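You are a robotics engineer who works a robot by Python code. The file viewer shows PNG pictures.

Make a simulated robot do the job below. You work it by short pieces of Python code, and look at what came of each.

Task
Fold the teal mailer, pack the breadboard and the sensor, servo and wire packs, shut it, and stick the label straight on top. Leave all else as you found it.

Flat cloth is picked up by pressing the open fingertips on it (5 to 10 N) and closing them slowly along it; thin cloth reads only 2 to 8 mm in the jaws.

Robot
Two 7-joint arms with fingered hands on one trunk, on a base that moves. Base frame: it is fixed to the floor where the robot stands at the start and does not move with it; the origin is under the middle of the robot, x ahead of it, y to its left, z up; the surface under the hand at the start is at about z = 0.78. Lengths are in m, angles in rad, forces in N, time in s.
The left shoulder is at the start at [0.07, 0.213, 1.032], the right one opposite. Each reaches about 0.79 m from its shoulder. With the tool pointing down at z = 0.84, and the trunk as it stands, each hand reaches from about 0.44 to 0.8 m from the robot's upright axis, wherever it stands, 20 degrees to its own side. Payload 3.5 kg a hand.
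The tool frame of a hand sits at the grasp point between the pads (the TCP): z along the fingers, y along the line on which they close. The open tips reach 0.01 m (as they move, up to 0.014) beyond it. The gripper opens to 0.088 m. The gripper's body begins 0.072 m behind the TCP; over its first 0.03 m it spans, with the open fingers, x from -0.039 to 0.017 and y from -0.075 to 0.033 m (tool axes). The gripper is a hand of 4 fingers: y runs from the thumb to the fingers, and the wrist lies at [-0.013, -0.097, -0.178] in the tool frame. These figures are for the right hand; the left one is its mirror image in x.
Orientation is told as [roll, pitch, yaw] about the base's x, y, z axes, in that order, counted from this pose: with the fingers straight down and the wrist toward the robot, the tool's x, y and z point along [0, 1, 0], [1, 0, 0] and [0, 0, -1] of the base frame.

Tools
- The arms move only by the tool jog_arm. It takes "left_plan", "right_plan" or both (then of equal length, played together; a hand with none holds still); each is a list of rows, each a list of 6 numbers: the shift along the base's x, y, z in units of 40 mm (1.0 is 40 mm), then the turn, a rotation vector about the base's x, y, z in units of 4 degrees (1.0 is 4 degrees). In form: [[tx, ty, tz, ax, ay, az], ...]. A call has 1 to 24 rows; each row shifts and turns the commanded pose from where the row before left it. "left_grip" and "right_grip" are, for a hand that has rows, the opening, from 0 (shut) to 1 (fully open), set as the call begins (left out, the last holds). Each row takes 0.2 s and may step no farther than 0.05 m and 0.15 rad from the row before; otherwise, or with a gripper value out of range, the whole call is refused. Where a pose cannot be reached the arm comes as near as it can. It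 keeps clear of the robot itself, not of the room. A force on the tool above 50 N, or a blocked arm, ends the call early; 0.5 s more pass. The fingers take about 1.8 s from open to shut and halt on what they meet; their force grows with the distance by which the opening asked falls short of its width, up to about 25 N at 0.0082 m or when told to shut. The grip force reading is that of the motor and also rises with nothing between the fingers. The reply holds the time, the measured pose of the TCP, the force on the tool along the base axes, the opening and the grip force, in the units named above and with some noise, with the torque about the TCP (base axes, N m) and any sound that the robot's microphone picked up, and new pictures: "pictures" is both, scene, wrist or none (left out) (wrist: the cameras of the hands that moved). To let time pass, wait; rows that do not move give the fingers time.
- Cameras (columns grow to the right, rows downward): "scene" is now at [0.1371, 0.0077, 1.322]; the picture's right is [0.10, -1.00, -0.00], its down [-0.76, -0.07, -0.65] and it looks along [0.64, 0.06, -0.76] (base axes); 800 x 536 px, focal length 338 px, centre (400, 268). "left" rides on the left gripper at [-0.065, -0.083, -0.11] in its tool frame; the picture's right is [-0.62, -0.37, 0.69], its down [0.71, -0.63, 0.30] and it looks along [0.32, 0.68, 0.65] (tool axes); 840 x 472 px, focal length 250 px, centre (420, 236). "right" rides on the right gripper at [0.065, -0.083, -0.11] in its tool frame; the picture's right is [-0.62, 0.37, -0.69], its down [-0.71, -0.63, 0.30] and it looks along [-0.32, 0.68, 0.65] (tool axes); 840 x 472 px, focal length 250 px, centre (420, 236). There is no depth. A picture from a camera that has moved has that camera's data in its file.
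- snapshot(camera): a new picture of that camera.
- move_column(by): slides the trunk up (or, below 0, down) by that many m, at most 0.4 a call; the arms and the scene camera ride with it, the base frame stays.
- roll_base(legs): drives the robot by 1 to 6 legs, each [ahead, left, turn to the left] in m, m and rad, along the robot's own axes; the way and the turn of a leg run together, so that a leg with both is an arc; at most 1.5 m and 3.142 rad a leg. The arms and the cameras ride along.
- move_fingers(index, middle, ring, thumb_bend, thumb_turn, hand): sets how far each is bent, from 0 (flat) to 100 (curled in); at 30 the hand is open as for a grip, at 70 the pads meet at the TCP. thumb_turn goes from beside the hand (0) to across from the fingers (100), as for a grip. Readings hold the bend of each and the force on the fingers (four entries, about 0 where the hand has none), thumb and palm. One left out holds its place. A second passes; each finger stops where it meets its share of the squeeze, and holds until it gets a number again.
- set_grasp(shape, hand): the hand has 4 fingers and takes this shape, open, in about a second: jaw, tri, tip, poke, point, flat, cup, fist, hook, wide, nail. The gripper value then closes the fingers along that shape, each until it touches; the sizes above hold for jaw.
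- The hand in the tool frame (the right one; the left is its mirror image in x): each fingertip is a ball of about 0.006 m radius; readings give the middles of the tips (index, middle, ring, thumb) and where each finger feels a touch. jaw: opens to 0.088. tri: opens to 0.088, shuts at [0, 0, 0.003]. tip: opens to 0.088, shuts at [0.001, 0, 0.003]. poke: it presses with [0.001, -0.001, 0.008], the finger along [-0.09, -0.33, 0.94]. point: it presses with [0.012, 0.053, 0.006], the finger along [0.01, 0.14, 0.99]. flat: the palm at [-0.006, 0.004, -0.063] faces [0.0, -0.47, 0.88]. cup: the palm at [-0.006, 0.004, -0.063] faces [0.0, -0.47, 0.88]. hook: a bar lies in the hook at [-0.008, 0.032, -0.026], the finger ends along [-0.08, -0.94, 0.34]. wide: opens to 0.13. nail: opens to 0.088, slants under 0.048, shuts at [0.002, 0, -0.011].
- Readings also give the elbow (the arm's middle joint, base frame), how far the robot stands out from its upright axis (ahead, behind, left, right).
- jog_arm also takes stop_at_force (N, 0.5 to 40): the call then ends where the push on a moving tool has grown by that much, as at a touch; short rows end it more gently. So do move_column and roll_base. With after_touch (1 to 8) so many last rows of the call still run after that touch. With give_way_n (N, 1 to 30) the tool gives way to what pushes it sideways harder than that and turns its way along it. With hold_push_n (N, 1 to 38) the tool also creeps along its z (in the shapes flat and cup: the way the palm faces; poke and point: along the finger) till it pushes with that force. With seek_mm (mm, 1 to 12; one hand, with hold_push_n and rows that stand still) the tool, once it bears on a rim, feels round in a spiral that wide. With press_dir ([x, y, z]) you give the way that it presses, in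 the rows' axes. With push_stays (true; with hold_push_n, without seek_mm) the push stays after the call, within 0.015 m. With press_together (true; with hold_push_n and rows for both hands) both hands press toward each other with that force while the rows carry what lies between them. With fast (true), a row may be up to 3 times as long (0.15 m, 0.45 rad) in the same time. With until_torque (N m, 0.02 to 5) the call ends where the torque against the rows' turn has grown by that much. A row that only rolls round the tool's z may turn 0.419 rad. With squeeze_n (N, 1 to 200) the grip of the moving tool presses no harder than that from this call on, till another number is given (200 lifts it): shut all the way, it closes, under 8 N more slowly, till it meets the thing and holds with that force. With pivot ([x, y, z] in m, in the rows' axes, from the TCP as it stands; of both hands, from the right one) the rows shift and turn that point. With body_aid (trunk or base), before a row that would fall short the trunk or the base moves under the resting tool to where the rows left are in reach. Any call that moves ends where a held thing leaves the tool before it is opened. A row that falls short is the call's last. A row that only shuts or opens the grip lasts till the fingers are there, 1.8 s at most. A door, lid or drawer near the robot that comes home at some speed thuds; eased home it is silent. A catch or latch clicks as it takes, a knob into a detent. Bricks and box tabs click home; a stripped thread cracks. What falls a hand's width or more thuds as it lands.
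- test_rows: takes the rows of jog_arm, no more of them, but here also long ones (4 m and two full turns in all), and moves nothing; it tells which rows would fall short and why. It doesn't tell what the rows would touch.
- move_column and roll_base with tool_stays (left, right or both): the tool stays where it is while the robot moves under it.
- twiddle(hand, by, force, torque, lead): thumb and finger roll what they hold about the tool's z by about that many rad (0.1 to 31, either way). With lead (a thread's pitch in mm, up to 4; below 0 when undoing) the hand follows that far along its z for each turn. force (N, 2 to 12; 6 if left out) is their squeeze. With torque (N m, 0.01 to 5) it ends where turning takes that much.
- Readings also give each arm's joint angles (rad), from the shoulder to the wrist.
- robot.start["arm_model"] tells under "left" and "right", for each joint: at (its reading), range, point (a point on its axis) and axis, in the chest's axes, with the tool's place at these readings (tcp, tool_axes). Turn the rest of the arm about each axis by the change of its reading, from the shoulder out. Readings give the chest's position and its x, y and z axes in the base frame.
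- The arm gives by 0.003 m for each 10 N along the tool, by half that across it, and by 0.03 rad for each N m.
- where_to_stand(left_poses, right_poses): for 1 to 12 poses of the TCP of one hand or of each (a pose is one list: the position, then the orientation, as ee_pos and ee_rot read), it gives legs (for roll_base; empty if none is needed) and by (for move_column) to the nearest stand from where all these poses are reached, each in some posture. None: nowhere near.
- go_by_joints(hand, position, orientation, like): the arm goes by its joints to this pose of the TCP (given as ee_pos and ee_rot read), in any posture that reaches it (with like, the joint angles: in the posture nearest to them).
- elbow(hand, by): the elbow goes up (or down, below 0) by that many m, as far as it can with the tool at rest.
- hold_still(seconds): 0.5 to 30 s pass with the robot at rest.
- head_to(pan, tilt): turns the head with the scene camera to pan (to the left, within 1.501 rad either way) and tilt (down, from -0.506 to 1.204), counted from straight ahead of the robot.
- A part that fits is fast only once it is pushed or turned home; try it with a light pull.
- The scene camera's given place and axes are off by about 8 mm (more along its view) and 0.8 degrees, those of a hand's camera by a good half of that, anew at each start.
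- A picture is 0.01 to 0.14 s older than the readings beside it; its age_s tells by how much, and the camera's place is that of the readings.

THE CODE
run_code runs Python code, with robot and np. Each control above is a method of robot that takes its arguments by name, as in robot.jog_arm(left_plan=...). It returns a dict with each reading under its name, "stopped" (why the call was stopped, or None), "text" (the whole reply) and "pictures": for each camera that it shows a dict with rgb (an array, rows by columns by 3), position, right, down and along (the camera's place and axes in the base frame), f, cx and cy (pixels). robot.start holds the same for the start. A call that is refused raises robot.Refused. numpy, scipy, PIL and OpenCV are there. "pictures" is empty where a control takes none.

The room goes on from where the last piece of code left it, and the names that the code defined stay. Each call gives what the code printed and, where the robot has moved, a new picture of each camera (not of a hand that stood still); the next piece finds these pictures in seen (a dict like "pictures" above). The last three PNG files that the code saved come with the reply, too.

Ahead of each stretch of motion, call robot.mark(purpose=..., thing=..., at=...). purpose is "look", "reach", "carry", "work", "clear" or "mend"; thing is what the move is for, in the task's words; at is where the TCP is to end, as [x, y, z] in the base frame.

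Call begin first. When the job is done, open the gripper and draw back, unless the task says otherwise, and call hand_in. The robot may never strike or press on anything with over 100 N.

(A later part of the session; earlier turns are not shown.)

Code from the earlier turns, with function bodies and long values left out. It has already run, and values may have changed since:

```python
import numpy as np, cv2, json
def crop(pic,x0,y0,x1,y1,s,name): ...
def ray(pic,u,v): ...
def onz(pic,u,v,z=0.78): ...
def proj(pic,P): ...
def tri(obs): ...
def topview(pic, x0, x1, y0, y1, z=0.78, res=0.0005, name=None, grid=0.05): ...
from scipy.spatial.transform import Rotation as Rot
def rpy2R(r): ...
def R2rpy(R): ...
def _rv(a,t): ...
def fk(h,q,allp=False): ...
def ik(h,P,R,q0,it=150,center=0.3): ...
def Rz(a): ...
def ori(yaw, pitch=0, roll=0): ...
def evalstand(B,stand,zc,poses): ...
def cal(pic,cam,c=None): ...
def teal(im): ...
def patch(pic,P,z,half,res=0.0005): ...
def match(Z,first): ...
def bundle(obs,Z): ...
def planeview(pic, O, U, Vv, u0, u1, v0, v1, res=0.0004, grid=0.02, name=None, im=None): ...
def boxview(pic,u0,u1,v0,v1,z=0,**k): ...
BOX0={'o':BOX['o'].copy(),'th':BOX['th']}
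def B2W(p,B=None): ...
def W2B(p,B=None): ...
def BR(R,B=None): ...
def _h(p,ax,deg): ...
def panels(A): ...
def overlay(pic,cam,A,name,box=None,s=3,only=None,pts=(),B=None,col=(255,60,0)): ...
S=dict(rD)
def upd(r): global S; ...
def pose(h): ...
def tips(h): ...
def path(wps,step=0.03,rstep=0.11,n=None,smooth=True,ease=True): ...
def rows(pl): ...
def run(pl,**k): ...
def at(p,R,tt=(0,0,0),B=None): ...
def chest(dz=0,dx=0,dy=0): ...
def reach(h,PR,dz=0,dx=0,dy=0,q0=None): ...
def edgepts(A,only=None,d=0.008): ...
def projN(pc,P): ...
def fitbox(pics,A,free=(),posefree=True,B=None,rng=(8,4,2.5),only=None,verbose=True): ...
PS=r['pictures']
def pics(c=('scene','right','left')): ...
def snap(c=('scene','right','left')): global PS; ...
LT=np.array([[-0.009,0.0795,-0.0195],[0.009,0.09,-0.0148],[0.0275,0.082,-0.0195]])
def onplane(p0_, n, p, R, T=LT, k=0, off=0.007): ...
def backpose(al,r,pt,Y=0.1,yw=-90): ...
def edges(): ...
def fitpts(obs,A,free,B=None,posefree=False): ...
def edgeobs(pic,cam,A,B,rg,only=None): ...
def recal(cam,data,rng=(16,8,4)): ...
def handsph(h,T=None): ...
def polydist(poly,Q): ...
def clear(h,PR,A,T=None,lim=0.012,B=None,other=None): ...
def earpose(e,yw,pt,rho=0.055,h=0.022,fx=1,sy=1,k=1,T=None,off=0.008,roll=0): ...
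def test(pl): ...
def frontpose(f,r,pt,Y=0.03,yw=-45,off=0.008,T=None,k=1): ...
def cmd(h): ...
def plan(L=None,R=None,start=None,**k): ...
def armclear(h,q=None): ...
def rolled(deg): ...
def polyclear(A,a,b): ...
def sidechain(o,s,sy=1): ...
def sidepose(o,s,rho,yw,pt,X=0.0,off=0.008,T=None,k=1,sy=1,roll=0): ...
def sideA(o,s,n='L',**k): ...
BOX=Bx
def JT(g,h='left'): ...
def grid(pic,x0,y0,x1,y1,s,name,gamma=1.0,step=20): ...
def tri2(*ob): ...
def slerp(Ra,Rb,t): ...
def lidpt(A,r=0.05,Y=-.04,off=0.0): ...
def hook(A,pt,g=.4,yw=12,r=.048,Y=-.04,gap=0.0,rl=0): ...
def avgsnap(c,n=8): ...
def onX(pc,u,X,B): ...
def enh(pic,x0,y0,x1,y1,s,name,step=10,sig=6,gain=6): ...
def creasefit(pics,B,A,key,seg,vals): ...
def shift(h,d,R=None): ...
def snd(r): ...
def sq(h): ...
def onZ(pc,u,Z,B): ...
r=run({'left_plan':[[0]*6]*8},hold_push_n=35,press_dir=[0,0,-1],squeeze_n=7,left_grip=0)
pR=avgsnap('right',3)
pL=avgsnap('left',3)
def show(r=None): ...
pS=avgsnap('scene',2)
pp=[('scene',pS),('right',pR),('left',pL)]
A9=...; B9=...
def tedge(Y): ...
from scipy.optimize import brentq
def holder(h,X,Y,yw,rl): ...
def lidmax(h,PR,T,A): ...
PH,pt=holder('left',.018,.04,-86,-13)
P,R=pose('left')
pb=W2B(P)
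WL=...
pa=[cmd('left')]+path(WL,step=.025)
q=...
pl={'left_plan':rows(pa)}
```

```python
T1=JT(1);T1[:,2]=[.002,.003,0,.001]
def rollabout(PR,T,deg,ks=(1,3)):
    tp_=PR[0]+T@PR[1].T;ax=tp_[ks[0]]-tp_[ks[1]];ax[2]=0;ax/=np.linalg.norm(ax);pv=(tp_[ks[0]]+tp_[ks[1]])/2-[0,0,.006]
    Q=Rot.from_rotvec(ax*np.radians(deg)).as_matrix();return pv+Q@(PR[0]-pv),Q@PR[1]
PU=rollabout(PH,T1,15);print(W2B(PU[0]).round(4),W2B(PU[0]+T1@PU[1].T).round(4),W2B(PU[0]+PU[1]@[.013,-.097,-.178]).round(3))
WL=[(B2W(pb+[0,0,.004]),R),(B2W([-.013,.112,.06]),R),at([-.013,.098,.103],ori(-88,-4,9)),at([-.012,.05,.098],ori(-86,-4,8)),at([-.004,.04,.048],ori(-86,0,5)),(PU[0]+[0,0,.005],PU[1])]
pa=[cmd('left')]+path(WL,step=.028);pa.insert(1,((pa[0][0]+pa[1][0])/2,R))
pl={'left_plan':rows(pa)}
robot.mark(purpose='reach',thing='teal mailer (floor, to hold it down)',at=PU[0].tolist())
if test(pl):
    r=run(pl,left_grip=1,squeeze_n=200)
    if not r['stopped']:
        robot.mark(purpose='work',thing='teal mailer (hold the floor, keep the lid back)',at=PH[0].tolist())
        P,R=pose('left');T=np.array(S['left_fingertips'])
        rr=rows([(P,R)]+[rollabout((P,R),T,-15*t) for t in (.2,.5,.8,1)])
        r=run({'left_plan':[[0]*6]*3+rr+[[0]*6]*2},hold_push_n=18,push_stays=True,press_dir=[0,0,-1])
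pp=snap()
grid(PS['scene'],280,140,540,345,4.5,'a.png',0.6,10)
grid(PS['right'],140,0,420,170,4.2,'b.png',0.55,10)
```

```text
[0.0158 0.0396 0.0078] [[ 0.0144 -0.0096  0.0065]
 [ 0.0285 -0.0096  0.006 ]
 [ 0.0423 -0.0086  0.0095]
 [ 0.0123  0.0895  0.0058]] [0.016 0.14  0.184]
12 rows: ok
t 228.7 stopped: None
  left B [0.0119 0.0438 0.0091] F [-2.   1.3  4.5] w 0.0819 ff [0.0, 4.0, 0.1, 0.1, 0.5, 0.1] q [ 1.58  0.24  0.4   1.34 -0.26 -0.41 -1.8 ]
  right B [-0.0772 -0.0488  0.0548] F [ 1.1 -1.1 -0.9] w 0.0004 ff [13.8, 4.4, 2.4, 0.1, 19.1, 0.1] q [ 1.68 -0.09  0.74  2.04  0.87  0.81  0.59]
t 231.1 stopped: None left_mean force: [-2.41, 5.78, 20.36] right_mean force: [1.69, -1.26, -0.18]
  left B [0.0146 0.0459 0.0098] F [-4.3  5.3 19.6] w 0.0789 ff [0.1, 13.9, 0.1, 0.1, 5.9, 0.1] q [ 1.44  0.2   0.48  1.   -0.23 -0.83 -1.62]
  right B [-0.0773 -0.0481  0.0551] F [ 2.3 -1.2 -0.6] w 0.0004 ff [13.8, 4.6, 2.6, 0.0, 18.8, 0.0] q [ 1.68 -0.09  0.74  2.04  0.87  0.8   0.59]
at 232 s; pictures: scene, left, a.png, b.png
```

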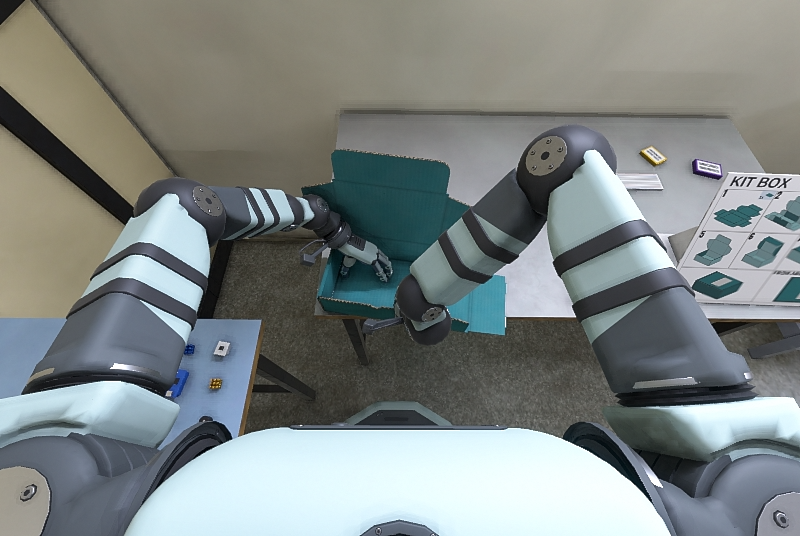

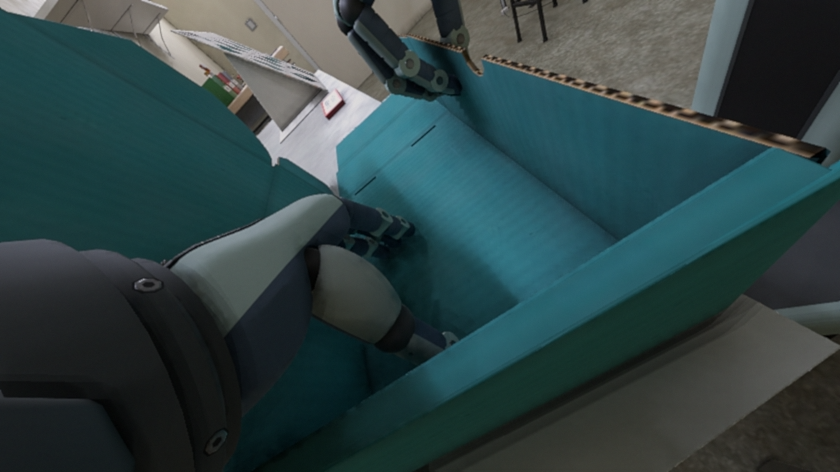

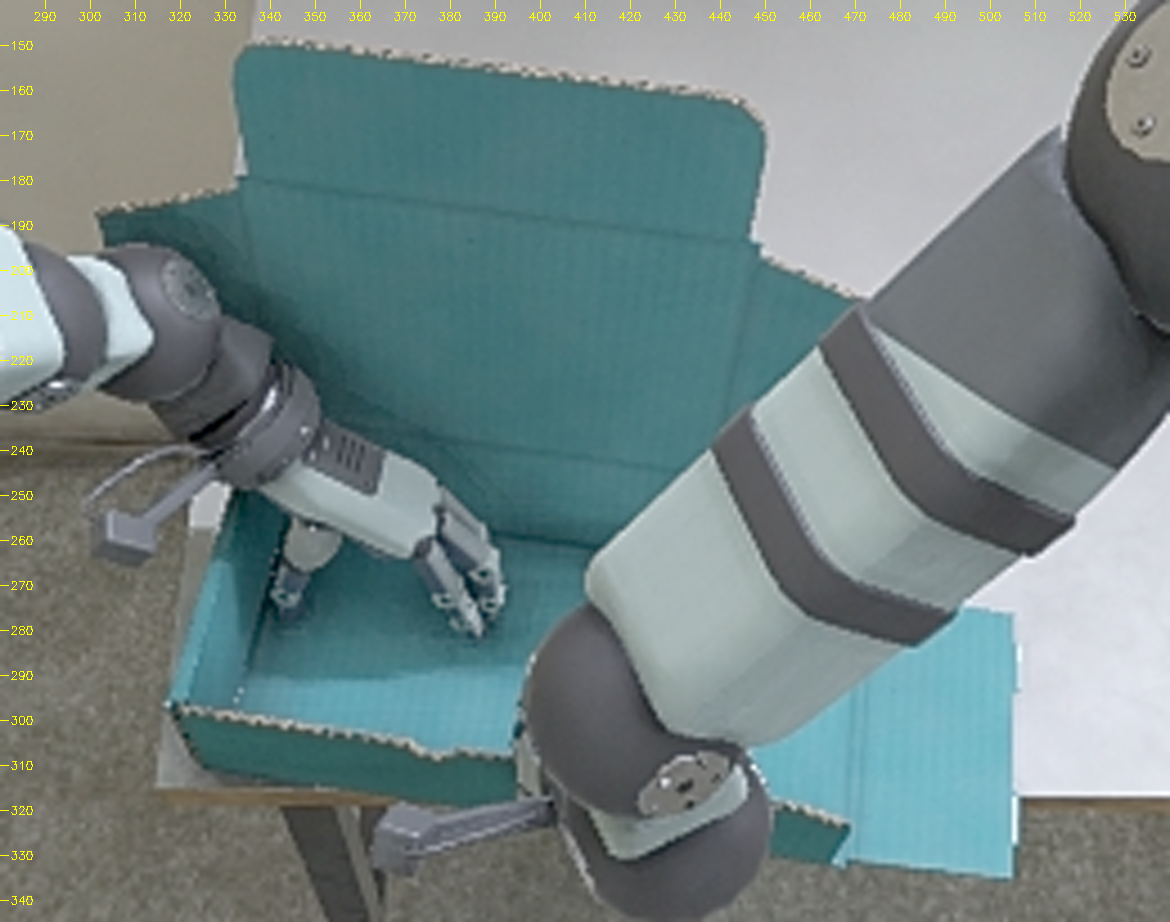

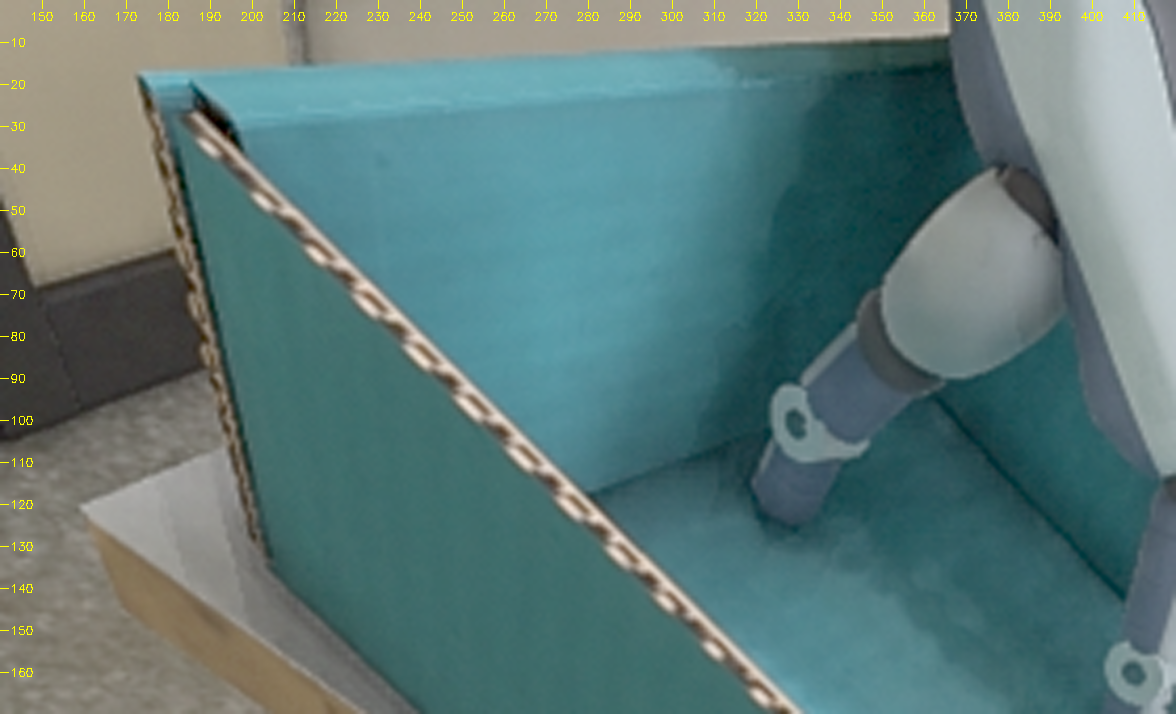

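```python
B9,A9=fitbox(pp,{**A9,'back':88,'lid':-6,'tuck':4},free=['front','lid','tuck','dR'],rng=(10,6,3,2),only=['base','front','eFR','oR','iR','oL','lid','tuck','dR']);BOX.update(B9);print(BOX)
print(creasefit(pp[:2],B9,A9,'back',('back',(.157,-.06),(.157,.04)),np.arange(80,96,.25)))
RT=LT*[-1,1,1];RT4=np.vstack([RT,[.0038,-.046,.0012]])
def tabclear(h,PR,T):
    N,C,Rr=handsph(h,T);Q=W2B(PR[0]+C@PR[1].T,BOX0)
    d=np.linalg.norm(np.maximum(np.c_[-.104-Q[:,0],Q[:,1]-.25,Q[:,2]+.002],0),axis=1)-Rr
    return '%s/table:%d'%(N[d.argmin()],round(d.min()*1000)) if d.min()<.012 else ''
def chk(h,seq,T,q=None):
    o='left' if h=='right' else 'right'
    for PR,A_ in seq:
        m,q=reach(h,PR,q0=q);print(W2B(PR[0]).round(3),m,clear(h,PR,A_,T=T,other=pose(o)),tabclear(h,PR,T))
    return q
sb=[(-30,88,-6,.052,.04),(-10,88,-10,.046,.026),(15,86,-12,.048,.022),(45,80,-12,.05,.02),(75,70,-12,.054,.02),(100,62,-12,.056,.02),(125,55,-12,.06,.02),(145,50,-13,.062,.02),(158,48,-14,.065,.02)]
EB=[earpose(e,yw_,p_,rho,h_,fx=1,sy=-1,T=RT) for e,yw_,p_,rho,h_ in sb]
q=chk('right',[(PR,{**A9,'eBR':max(s_[0],-16)}) for PR,s_ in zip(EB,sb)],RT4)
sf=[(-22,30,-28,.04,.03),(0,35,-32,.04,.026),(25,48,-33,.044,.024),(50,60,-32,.052,.022),(75,70,-30,.055,.022),(100,77,-27,.06,.022),(125,80,-24,.066,.022),(145,80,-22,.071,.022),(158,80,-22,.074,.022)]
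EF=[earpose(e,yw_,p_,rho,h_,fx=-1,sy=-1,T=RT) for e,yw_,p_,rho,h_ in sf]
q=chk('right',[(PR,{**A9,'eBR':88,'eFR':max(s_[0],-2)}) for PR,s_ in zip(EF,sf)],RT4)
```

```text
fit: shift [-0.0016  0.0008] turn 0.68 {'front': 92.4, 'lid': -6.1, 'tuck': 4.1, 'dR': -2.8} med 0.41 {'base': 47, 'front': 100, 'lid': 11, 'tuck': 33, 'oL': 31, 'eFR': 23, 'dR': 34, 'oR': 20, 'iR': 67}
{'o': array([0.5197, 0.3868, 0.7828]), 'th': np.float64(-0.20541802473442328)}
[('scene', np.float64(85.0), -4.7), ('right', np.float64(82.0), -3.6)]
[ 0.118 -0.241  0.035] 0.69 tip0/eBR:6 f0/eBR:6 
[ 0.102 -0.251  0.027] 0.65 f0/eBR:-6 tip0/eBR:-6 f1/eBR:11 tip1/eBR:12 
[ 0.074 -0.263  0.026] 0.64 tip0/eBR:1 f0/eBR:2 
[ 0.031 -0.256  0.024] 0.63 tip0/eBR:1 tip1/eBR:11 f0/eBR:11 
[-0.01  -0.227  0.024] 0.59 tip0/eBR:2 tip1/eBR:5 
[-0.028 -0.194  0.024] 0.53 tip1/eBR:2 tip0/eBR:6 
[-0.034 -0.162  0.024] 0.50 tip1/eBR:2 tip2/eBR:9 tip3/eFR:11 thb/eFR:11 
[-0.029 -0.138  0.026] 0.50 tip1/eBR:3 tip2/eBR:4 
[-0.022 -0.125  0.027] 0.50 tip2/eBR:3 tip1/eBR:5 tip0/other tip1:39 
[-0.191 -0.185  0.059] 0.12  
[-0.168 -0.201  0.061] 0.20 tip2/eFR:3 f2/eFR:10 tip1/eFR:10 
[-0.133 -0.221  0.061] 0.30 tip2/eFR:3 tip1/eFR:6 f2/eFR:10 
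[-0.094 -0.228  0.057] 0.42 tip1/eFR:3 tip2/eFR:4 f2/eFR:11 
[-0.066 -0.219  0.054] 0.52 tip1/eFR:2 tip0/eFR:7 tip2/eFR:9 
[-0.047 -0.2    0.05 ] 0.59 tip0/eFR:2 tip2/eBR:2 tip1/eFR:2 f0/eFR:8 f2/eBR:10 
[-0.04  -0.18   0.045] 0.63 tip0/eFR:1 f2/eBR:2 tip2/eBR:2 f0/eFR:7 tip1/eFR:9 
[-0.045 -0.16   0.042] 0.64 tip0/eFR:1 f0/eFR:3 
[-0.053 -0.146  0.042] 0.63 f0/eFR:0 tip0/eFR:1
at 232 s; pictures: none, as the robot has not moved
```

```python
A9.update(back=86,lid=-4,front=88)
P,R=pose('right')
WR=[at([-.08,-.075,.105],ori(15,-10,10)),at([-.045,-.23,.10],ori(55,-8,4)),at([.06,-.305,.06],ori(80,-6,0)),at([.118,-.285,.04],ori(87,-6,0)),EB[0]]
pa=path([(P,R)]+WR,step=.04,rstep=.13)
q=chk('right',[(PR,A9) for PR in pa],RT4)
pl1={'right_plan':rows(pa)};ok=test(pl1)
pl2={'right_plan':rows(path(EB,step=.02,rstep=.1))+[[0]*6]*7};print(len(pl2['right_plan']))
```

```text
[-0.076 -0.048  0.055] 0.47 tip0/other f0:32 
[-0.078 -0.054  0.073] 0.42  
[-0.081 -0.071  0.103] 0.32  
[-0.077 -0.09   0.105] 0.30  
[-0.071 -0.115  0.105] 0.27  
[-0.065 -0.143  0.104] 0.27  
[-0.058 -0.173  0.103] 0.28  
[-0.052 -0.203  0.102] 0.30  
[-0.045 -0.231  0.1  ] 0.35  
[-0.027 -0.26   0.094] 0.46  
[ 0.005 -0.288  0.081] 0.65  
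[ 0.041 -0.304  0.067] 0.65  
[ 0.075 -0.301  0.055] 0.59  
[ 0.113 -0.288  0.042] 0.50 tip0/eBR:10 
[ 0.12  -0.263  0.036] 0.50 tip0/eBR:3 
[ 0.118 -0.241  0.035] 0.53 tip0/eBR:3 f0/eBR:4 
15 rows: ok
21
at 234 s; pictures: scene
```

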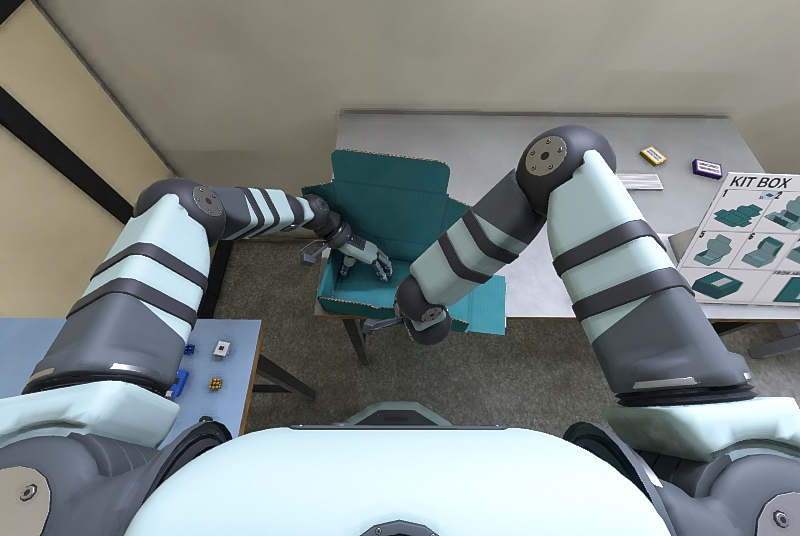

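```python
EB[0]=(EB[0][0]+Rz(BOX['th'])@[.004,0,0],EB[0][1])
WR=[at([-.08,-.075,.105],ori(15,-10,10)),at([-.045,-.23,.10],ori(55,-8,4)),at([.06,-.31,.06],ori(80,-6,0)),at([.122,-.29,.04],ori(87,-6,0)),EB[0]]
robot.mark(purpose='reach',thing='teal mailer (back right ear)',at=EB[0][0].tolist())
upd(robot.move_fingers(hand='right',index=0,middle=0,ring=0,thumb_bend=35,thumb_turn=97));print(S['right_fingertips'],S['right_finger forces'],S.get('left_still pressing with'))
pl=plan(R=WR,step=.04,rstep=.13,start={'right':pose('right')})
if test(pl): r=run(pl)
print(S['right_fingertips'])
pp=snap()
B9,A9=fitbox(pp,A9,free=['front','eBR','eFR','lid'],rng=(6,3,2),only=['base','front','eFR','eBR','oR','iR','oL','lid','tuck','dR'])
overlay(PS['scene'],'scene',A9,'a.png',box=(280,140,600,345),s=3.6,B=B9)
```

```text
[[0.0066, 0.0543, 0.0003], [-0.009, 0.0793, -0.0079], [-0.0272, 0.0784, -0.0158], [0.0043, -0.0461, 0.0033]] [0.0, 0.0, 0.0, 0.0, 0.0, 0.0] 18
15 rows: ok
t 240.1 stopped: None
  left B [0.0176 0.0421 0.01  ] F [-2.5  1.5 17.7] w 0.0787 ff [0.0, 10.9, 0.0, 0.0, 6.4, 0.0] q [ 1.45  0.2   0.48  1.   -0.23 -0.82 -1.62]
  right B [ 0.1206 -0.2419  0.0348] F [ 0.5 -0.5 -0.1] w 0.1139 ff [0.0, 0.1, 0.1, 0.0, 0.1, 0.1] q [ 1.63  0.47  0.41  1.18 -0.1  -0.57 -1.74]
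[[0.0097, 0.0812, -0.0199], [-0.0092, 0.0886, -0.0164], [-0.027, 0.0822, -0.0196], [0.0043, -0.0461, 0.0033]]
fit: shift [ 0.0009 -0.0007] turn -0.09 {'front': 92.1, 'eBR': -16.3, 'eFR': -1.3, 'lid': -3.4} med 0.39 {'base': 31, 'front': 63, 'lid': 3, 'tuck': 36, 'oL': 20, 'eFR': 22, 'eBR': 44, 'dR': 28, 'oR': 28, 'iR': 83}
at 241 s; pictures: scene, right, a.png
```

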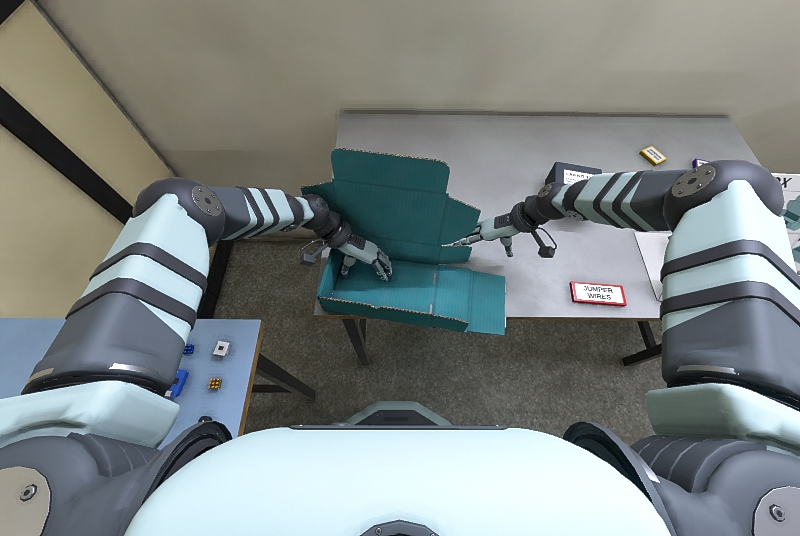

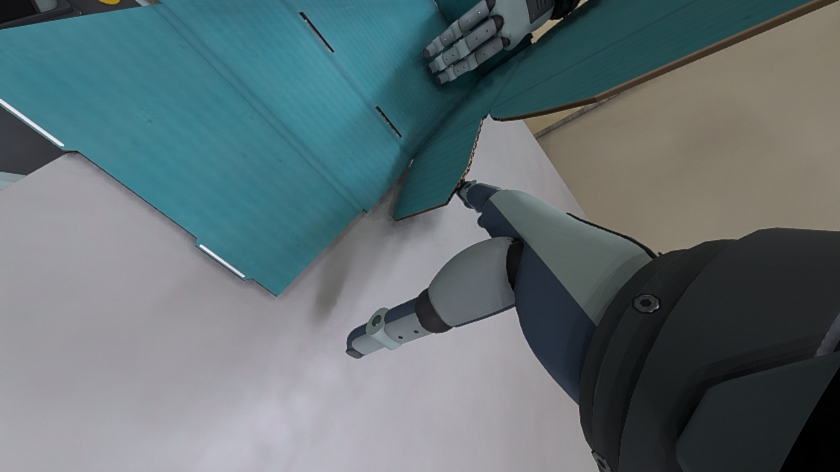

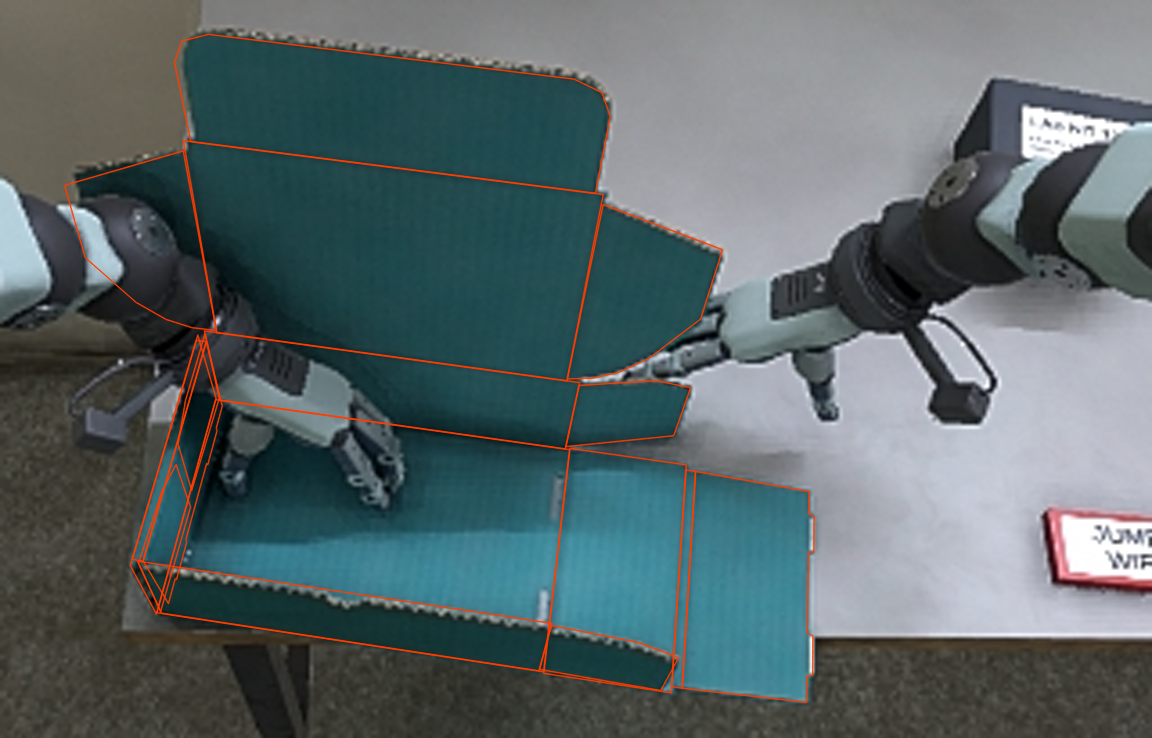

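```python
BOX.update(B9)
EB=[earpose(e,yw_,p_,rho,h_,fx=1,sy=-1,T=RT) for e,yw_,p_,rho,h_ in sb]
robot.mark(purpose='work',thing='teal mailer (back right ear)',at=EB[-1][0].tolist())
pl=plan(R=EB[1:],step=.02,rstep=.1);pl['right_plan']+=[[0]*6]*6
if test(pl): r=run(pl)
pp=snap()
overlay(PS['scene'],'scene',{**A9,'eBR':158},'a.png',box=(300,180,540,345),s=4.5,only=['eBR','base'])
overlay(PS['left'],'left',{**A9,'eBR':158},'b.png',box=(200,40,560,300),s=3,only=['eBR','base'])
```

```text
20 rows: ok
t 245.8 stopped: None left_mean force: [-1.5, 2.15, 17.44] right_mean force: [-0.63, -0.11, -0.15]
  left B [0.0168 0.0436 0.0103] F [-2.2  2.  18.5] w 0.0773 ff [0.0, 11.7, 0.0, 0.1, 6.0, 0.0] q [ 1.45  0.2   0.48  1.01 -0.23 -0.82 -1.62]
  right B [-0.0225 -0.1249  0.0276] F [-0.8  0.3  0. ] w 0.1145 ff [0.1, 0.0, 0.8, 0.0, 0.1, 0.0] q [ 1.7   0.31  0.63  1.88  0.35  0.39 -0.9 ]
at 247 s; pictures: scene, right, a.png, b.png
```

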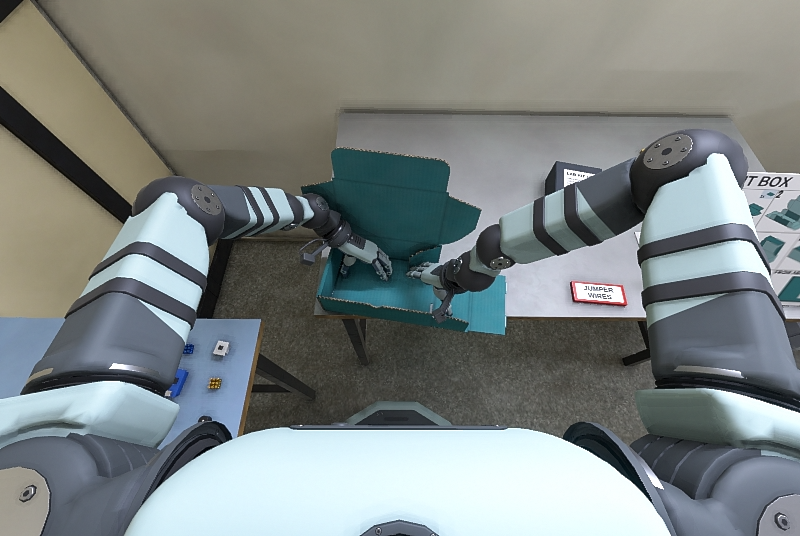

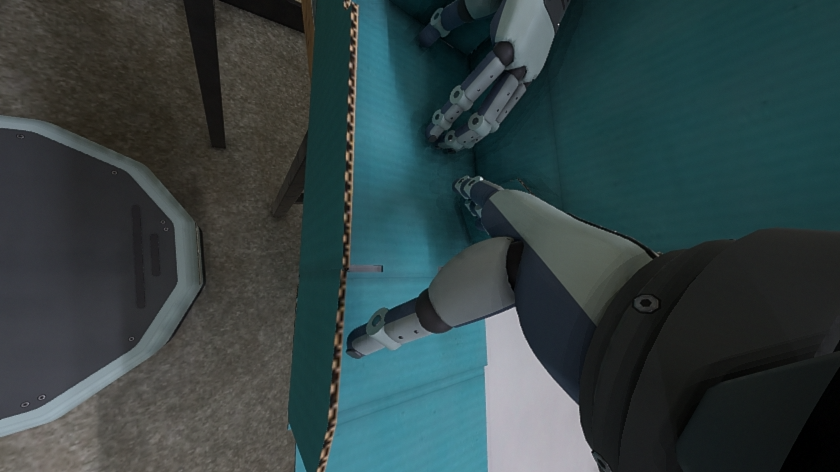

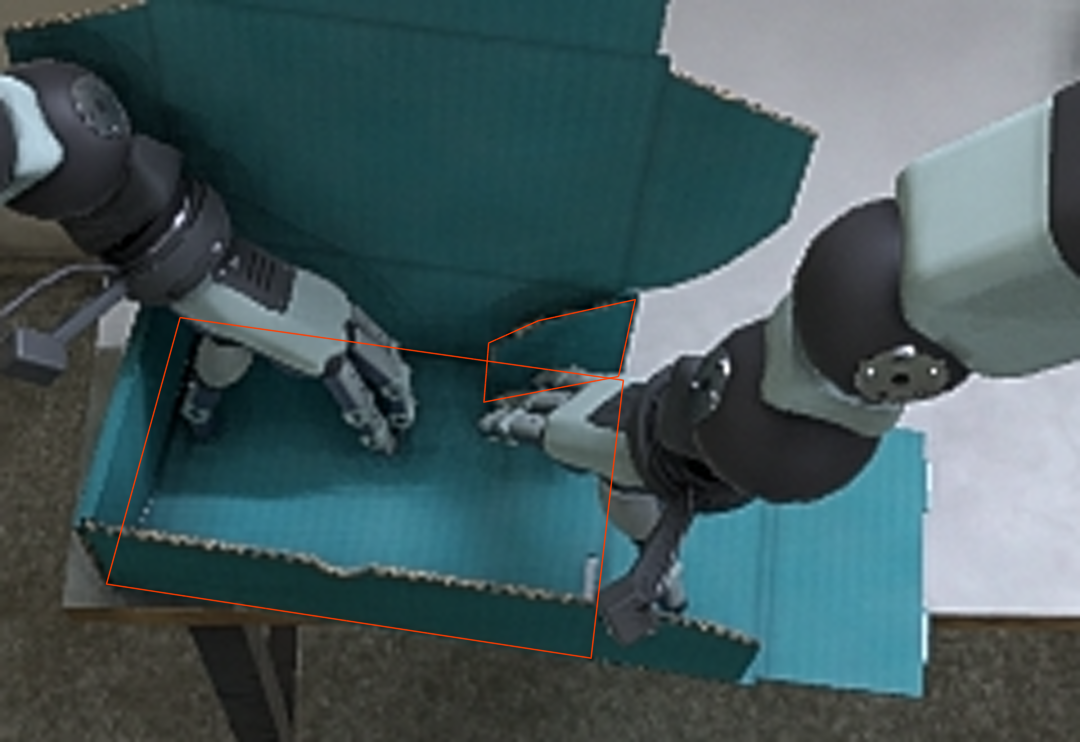

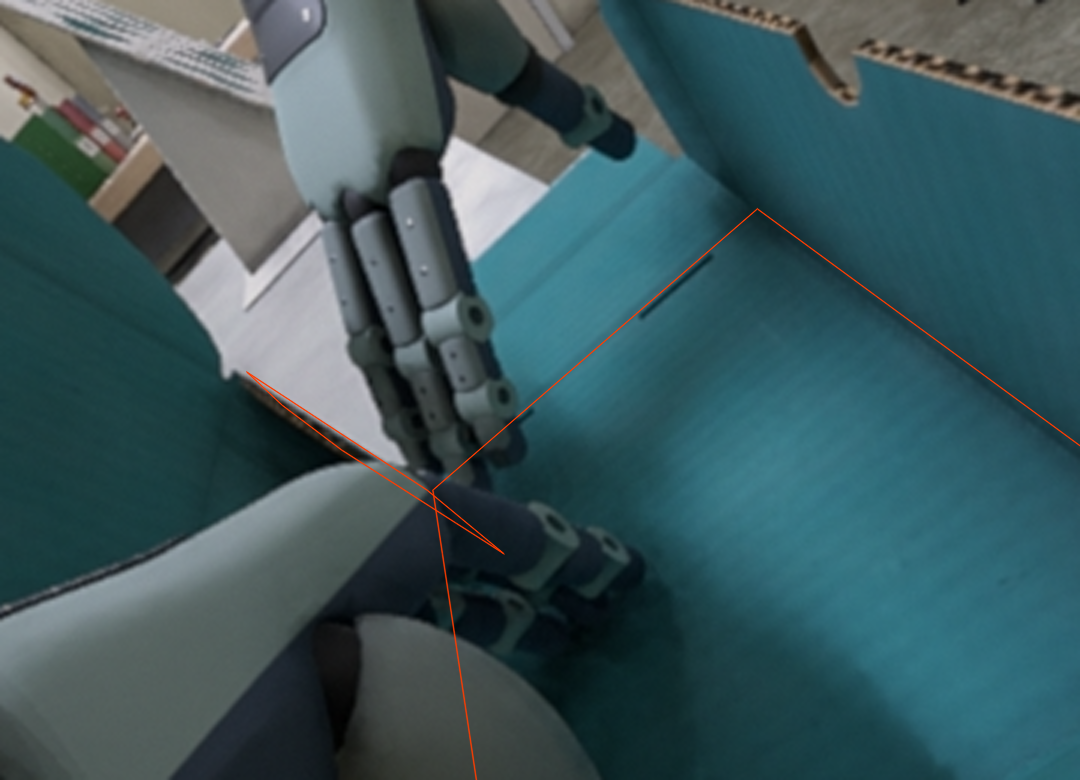

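```python
EF=[earpose(e,yw_,p_,rho,h_,fx=-1,sy=-1,T=RT) for e,yw_,p_,rho,h_ in sf]
WR=[at([-.034,-.17,.045],ori(56,-12)),at([-.055,-.212,.10],ori(55,-14)),at([-.12,-.215,.125],ori(44,-22)),at([-.183,-.195,.112],ori(32,-28)),EF[0]]
pa=path([pose('right')]+WR,step=.03,rstep=.13)
q=chk('right',[(PR,{**A9,'eBR':90 if i>3 else 150}) for i,PR in enumerate(pa)],RT4)
pl={'right_plan':rows(pa)};ok=test(pl)
```

```text
[-0.023 -0.125  0.028] 0.64 tip1/eBR:-4 tip2/eBR:-3 tip0/other tip1:39 
[-0.025 -0.138  0.031] 0.61 tip1/eBR:6 tip2/eBR:7 
[-0.032 -0.164  0.041] 0.53  
[-0.039 -0.185  0.059] 0.45  
[-0.045 -0.204  0.084] 0.36 tip1/eBR:12 
[-0.059 -0.213  0.103] 0.28  
[-0.084 -0.215  0.117] 0.18  
[-0.114 -0.215  0.125] 0.09  
[-0.144 -0.211  0.123] 0.02  
[-0.174 -0.2    0.117] X10  
[-0.186 -0.192  0.105] 0.00  
[-0.191 -0.187  0.076] 0.08  
[-0.191 -0.185  0.059] 0.13  
12 rows: right hand would fall short: row 9 (row 9: joint 4 at its end (1 is at the shoulder); short by 0.012 m and 0.035 rad; another posture of the arm reaches the last pose; with body_aid the robot looks for a place from which the rows are in reach)
right fingertips at the last pose, as now bent (base frame): [[0.37, 0.279, 0.822], [0.386, 0.262, 0.817], [0.381, 0.244, 0.821], [0.254, 0.235, 0.861]]
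at 249 s; pictures: scene
```

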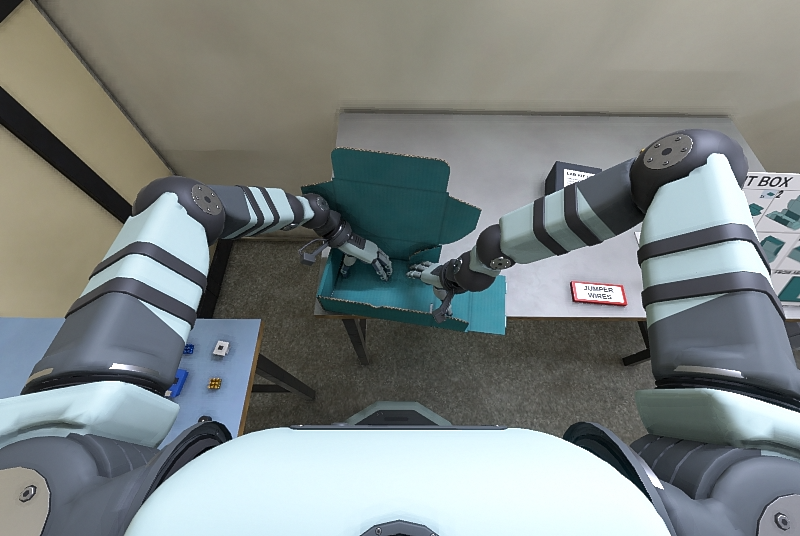

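```python
sf=[(-20,52,-24,.042,.03),(2,52,-28,.04,.026),(25,55,-31,.044,.024),(50,62,-32,.052,.022),(75,70,-30,.055,.022),(100,77,-27,.06,.022),(125,80,-24,.066,.022),(145,80,-22,.071,.022),(158,80,-22,.073,.022)]
EF=[earpose(e,yw_,p_,rho,h_,fx=-1,sy=-1,T=RT) for e,yw_,p_,rho,h_ in sf]
tipat=lambda p,yw_,p_,rl_=0:at(p,ori(yw_,p_,rl_),RT[1])
WR=[tipat([.012,-.105,.028],58,-14),tipat([-.012,-.17,.034],62,-16),tipat([-.05,-.222,.036],60,-19),tipat([-.10,-.218,.034],55,-22),tipat([-.119,-.18,.031],52,-24),EF[0]]
pa=path([pose('right')]+WR,step=.03,rstep=.13)
q=chk('right',[(PR,{**A9,'eBR':90 if i>3 else 150}) for i,PR in enumerate(pa)],RT4)
print();q=chk('right',[(PR,{**A9,'eBR':90,'eFR':max(s_[0],-2)}) for PR,s_ in zip(EF,sf)],RT4,q)
pl={'right_plan':rows(pa)};ok=test(pl);test(plan(R=WR+EF[1:]))
```

```text
[-0.023 -0.125  0.028] 0.64 tip1/eBR:-4 tip2/eBR:-3 tip0/other tip1:39 
[-0.028 -0.136  0.029] 0.61 tip1/eBR:7 tip2/eBR:7 
[-0.038 -0.161  0.033] 0.54 tip3/eFR:6 thb/eFR:11 
[-0.047 -0.187  0.037] 0.49  
[-0.053 -0.214  0.04 ] 0.45  
[-0.06  -0.24   0.044] 0.42  
[-0.072 -0.265  0.047] 0.37  
[-0.09  -0.288  0.05 ] 0.32  
[-0.113 -0.296  0.052] 0.25  
[-0.144 -0.293  0.054] 0.16  
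[-0.163 -0.28   0.054] 0.11  
[-0.177 -0.255  0.054] 0.08  
[-0.18  -0.228  0.054] 0.09  
[-0.177 -0.215  0.053] 0.12  

[-0.177 -0.215  0.053] 0.12  
[-0.157 -0.223  0.055] 0.19 tip2/eFR:3 f2/eFR:9 
[-0.129 -0.23   0.058] 0.30 tip2/eFR:3 tip1/eFR:8 f2/eFR:10 
[-0.092 -0.23   0.057] 0.43 tip1/eFR:3 tip2/eFR:3 f2/eFR:10 
[-0.066 -0.219  0.054] 0.52 tip1/eFR:2 tip0/eFR:7 tip2/eFR:8 
[-0.047 -0.2    0.05 ] 0.60 tip0/eFR:2 tip1/eFR:2 tip2/eBR:4 f0/eFR:9 
[-0.04  -0.18   0.045] 0.64 tip0/eFR:1 f2/eBR:2 tip2/eBR:3 f0/eFR:7 tip1/eFR:9 
[-0.045 -0.16   0.042] 0.64 tip0/eFR:1 f0/eFR:4 
[-0.054 -0.147  0.042] 0.63 f0/eFR:1 tip0/eFR:1 
13 rows: ok
20 rows: ok
at 251 s; pictures: scene
```

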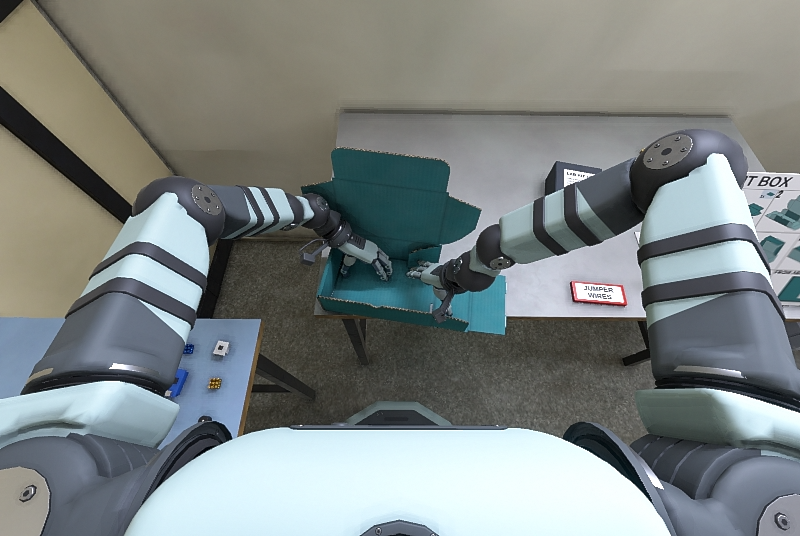

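```python
robot.mark(purpose='reach',thing='teal mailer (front right ear)',at=EF[0][0].tolist())
r=run(pl)
pp=snap()
B9,A9=fitbox(pp,{**A9,'eBR':88},free=['front','eBR','eFR','lid'],rng=(8,4,2),only=['base','front','eFR','eBR','oR','iR','oL','lid','tuck','dR'])
overlay(PS['scene'],'scene',A9,'a.png',box=(300,180,540,345),s=4.5,B=B9)
overlay(PS['right'],'right',A9,'b.png',box=(200,0,700,330),s=2.4,B=B9)
overlay(PS['left'],'left',A9,'c.png',box=(200,40,560,300),s=3,B=B9,only=['eBR','eFR','base'])
```

```text
t 254.4 stopped: None
  left B [0.0173 0.0432 0.0104] F [-1.2  2.9 16.6] w 0.0783 ff [0.1, 11.8, 0.1, 0.0, 5.3, 0.0] q [ 1.45  0.2   0.48  1.01 -0.23 -0.82 -1.62]
  right B [-0.1779 -0.2149  0.0533] F [ 0.   0.9 -0.4] w 0.1145 ff [0.0, 0.0, 0.1, 0.0, 0.1, 0.1] q [ 1.78  0.32  0.45  2.41  0.42  0.7  -0.74]
fit: shift [-0.0002  0.0001] turn 0.02 {'front': 93.5, 'eBR': 94.6, 'eFR': -1.5, 'lid': -3.8} med 0.31 {'base': 56, 'front': 97, 'lid': 4, 'tuck': 34, 'oL': 20, 'eFR': 23, 'eBR': 21, 'dR': 41, 'oR': 23, 'iR': 64}
at 255 s; pictures: scene, right, a.png, b.png, c.png
```

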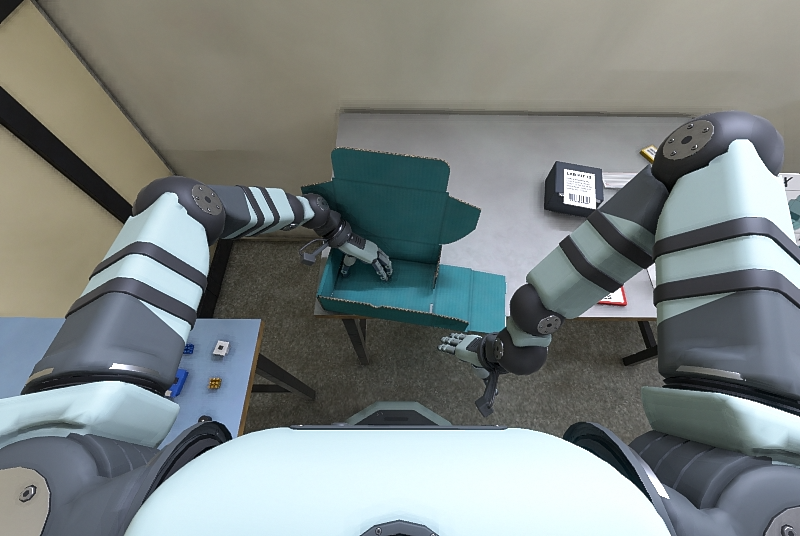

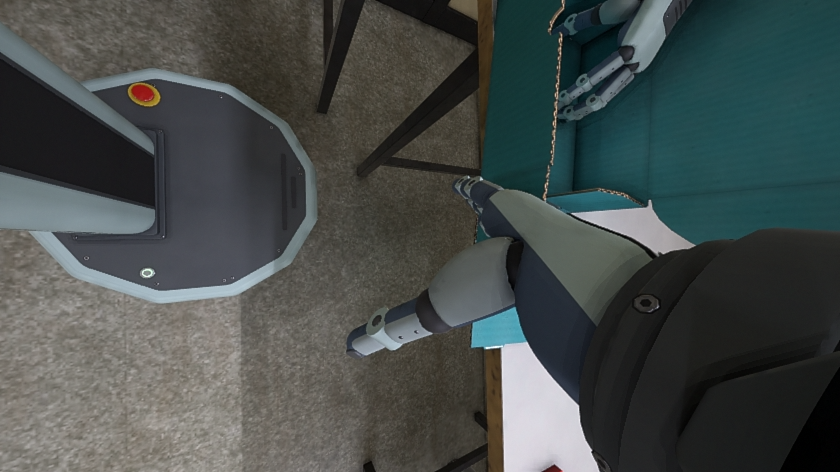

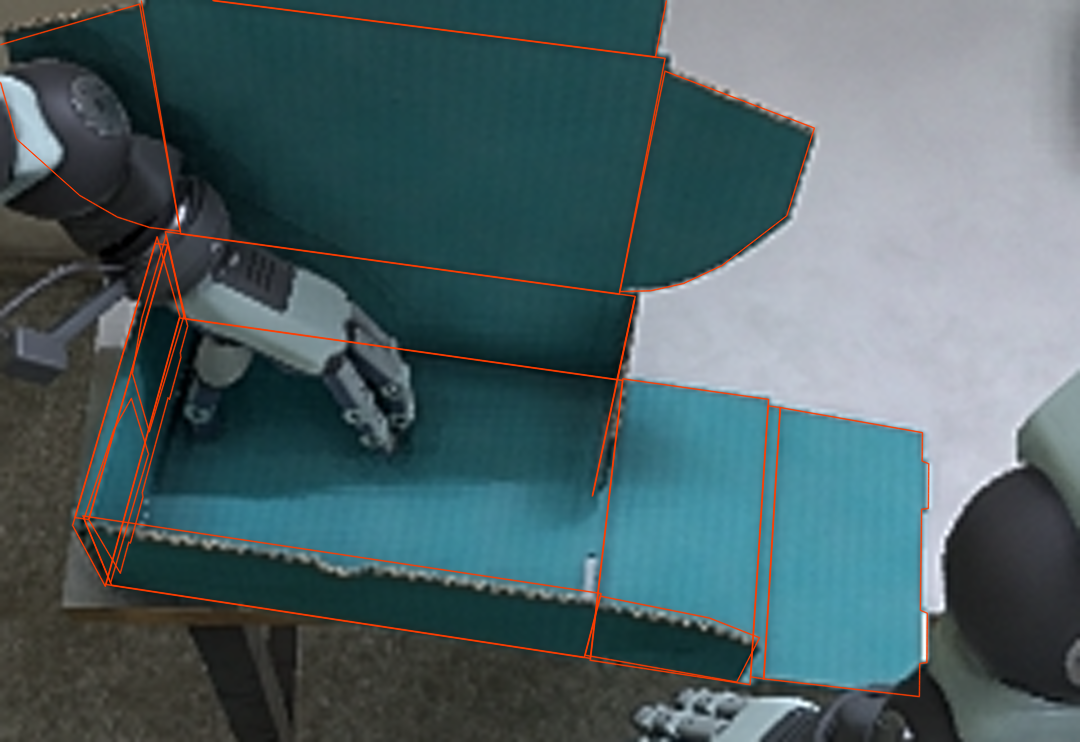

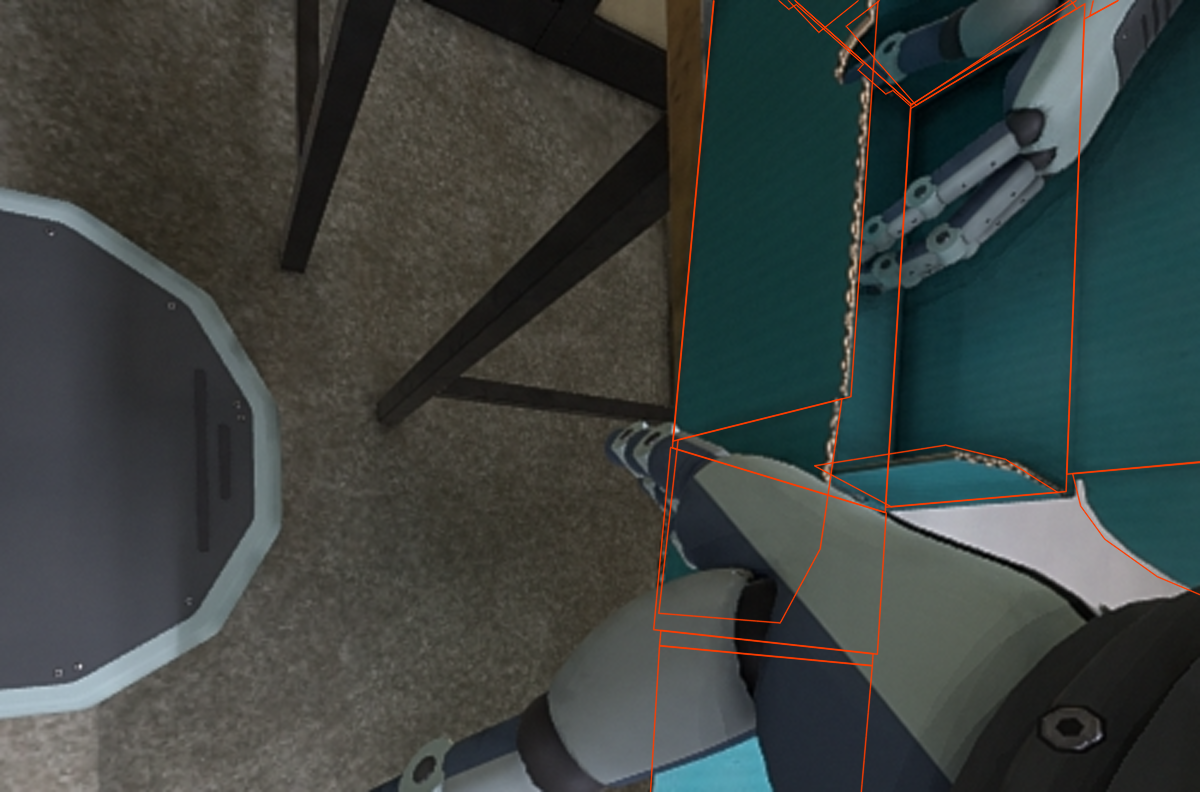

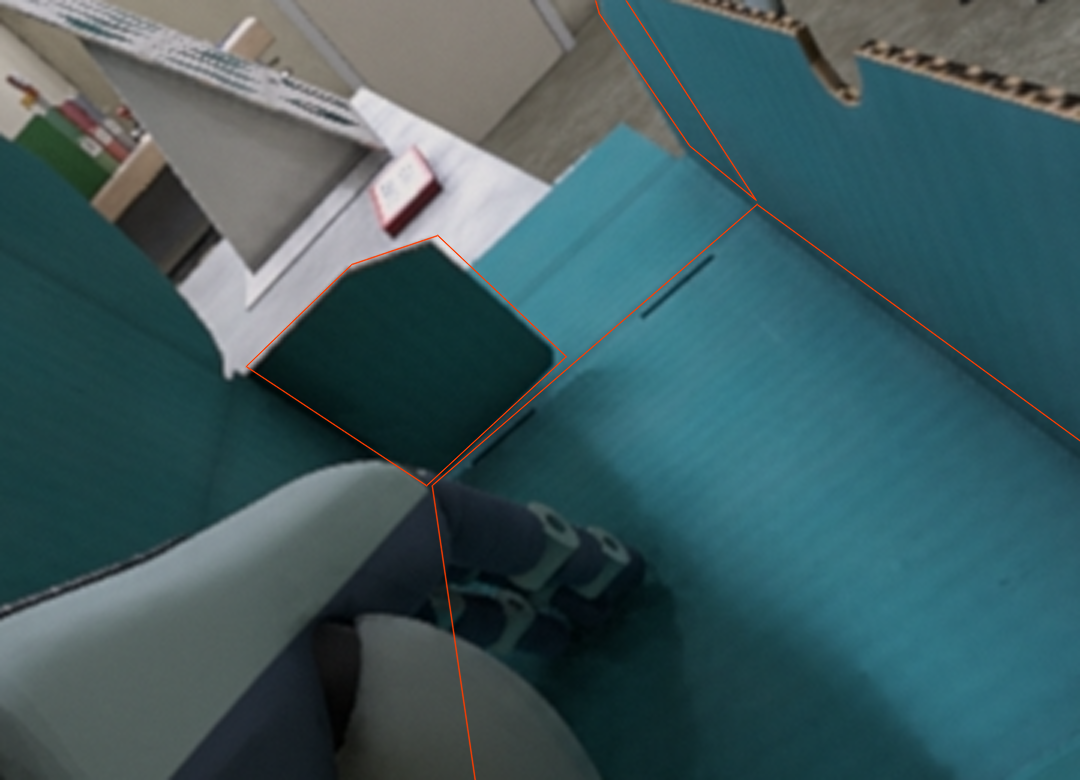

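```python
sf[-2:]=[(140,80,-22,.07,.022),(151,80,-22,.072,.022)]
EF=[earpose(e,yw_,p_,rho,h_,fx=-1,sy=-1,T=RT) for e,yw_,p_,rho,h_ in sf]
robot.mark(purpose='work',thing='teal mailer (front right ear)',at=EF[-1][0].tolist())
pl=plan(R=EF[1:],step=.018,rstep=.1);pl['right_plan']+=[[0]*6]*5
if test(pl): r=run(pl)
pp=snap()
overlay(PS['left'],'left',{**A9,'eFR':151,'front':91},'b.png',box=(200,0,620,300),s=2.8,only=['eFR','eBR','base'])
```

```text
17 rows: ok
t 259.4 stopped: None left_mean force: [-0.72, 2.3, 17.83] right_mean force: [0.03, -0.44, -0.12]
  left B [0.0169 0.0433 0.0105] F [-0.2  2.1 18.3] w 0.0777 ff [0.0, 12.1, 0.0, 0.1, 5.6, 0.1] q [ 1.45  0.2   0.48  1.   -0.23 -0.82 -1.62]
  right B [-0.0478 -0.1556  0.043 ] F [ 1.4 -0.1  0.6] w 0.1213 ff [0.6, 0.1, 0.0, 0.0, 0.1, 0.0] q [ 1.82  0.24  0.51  1.92  0.3   0.12 -1.33]
at 260 s; pictures: scene, right, b.png
```

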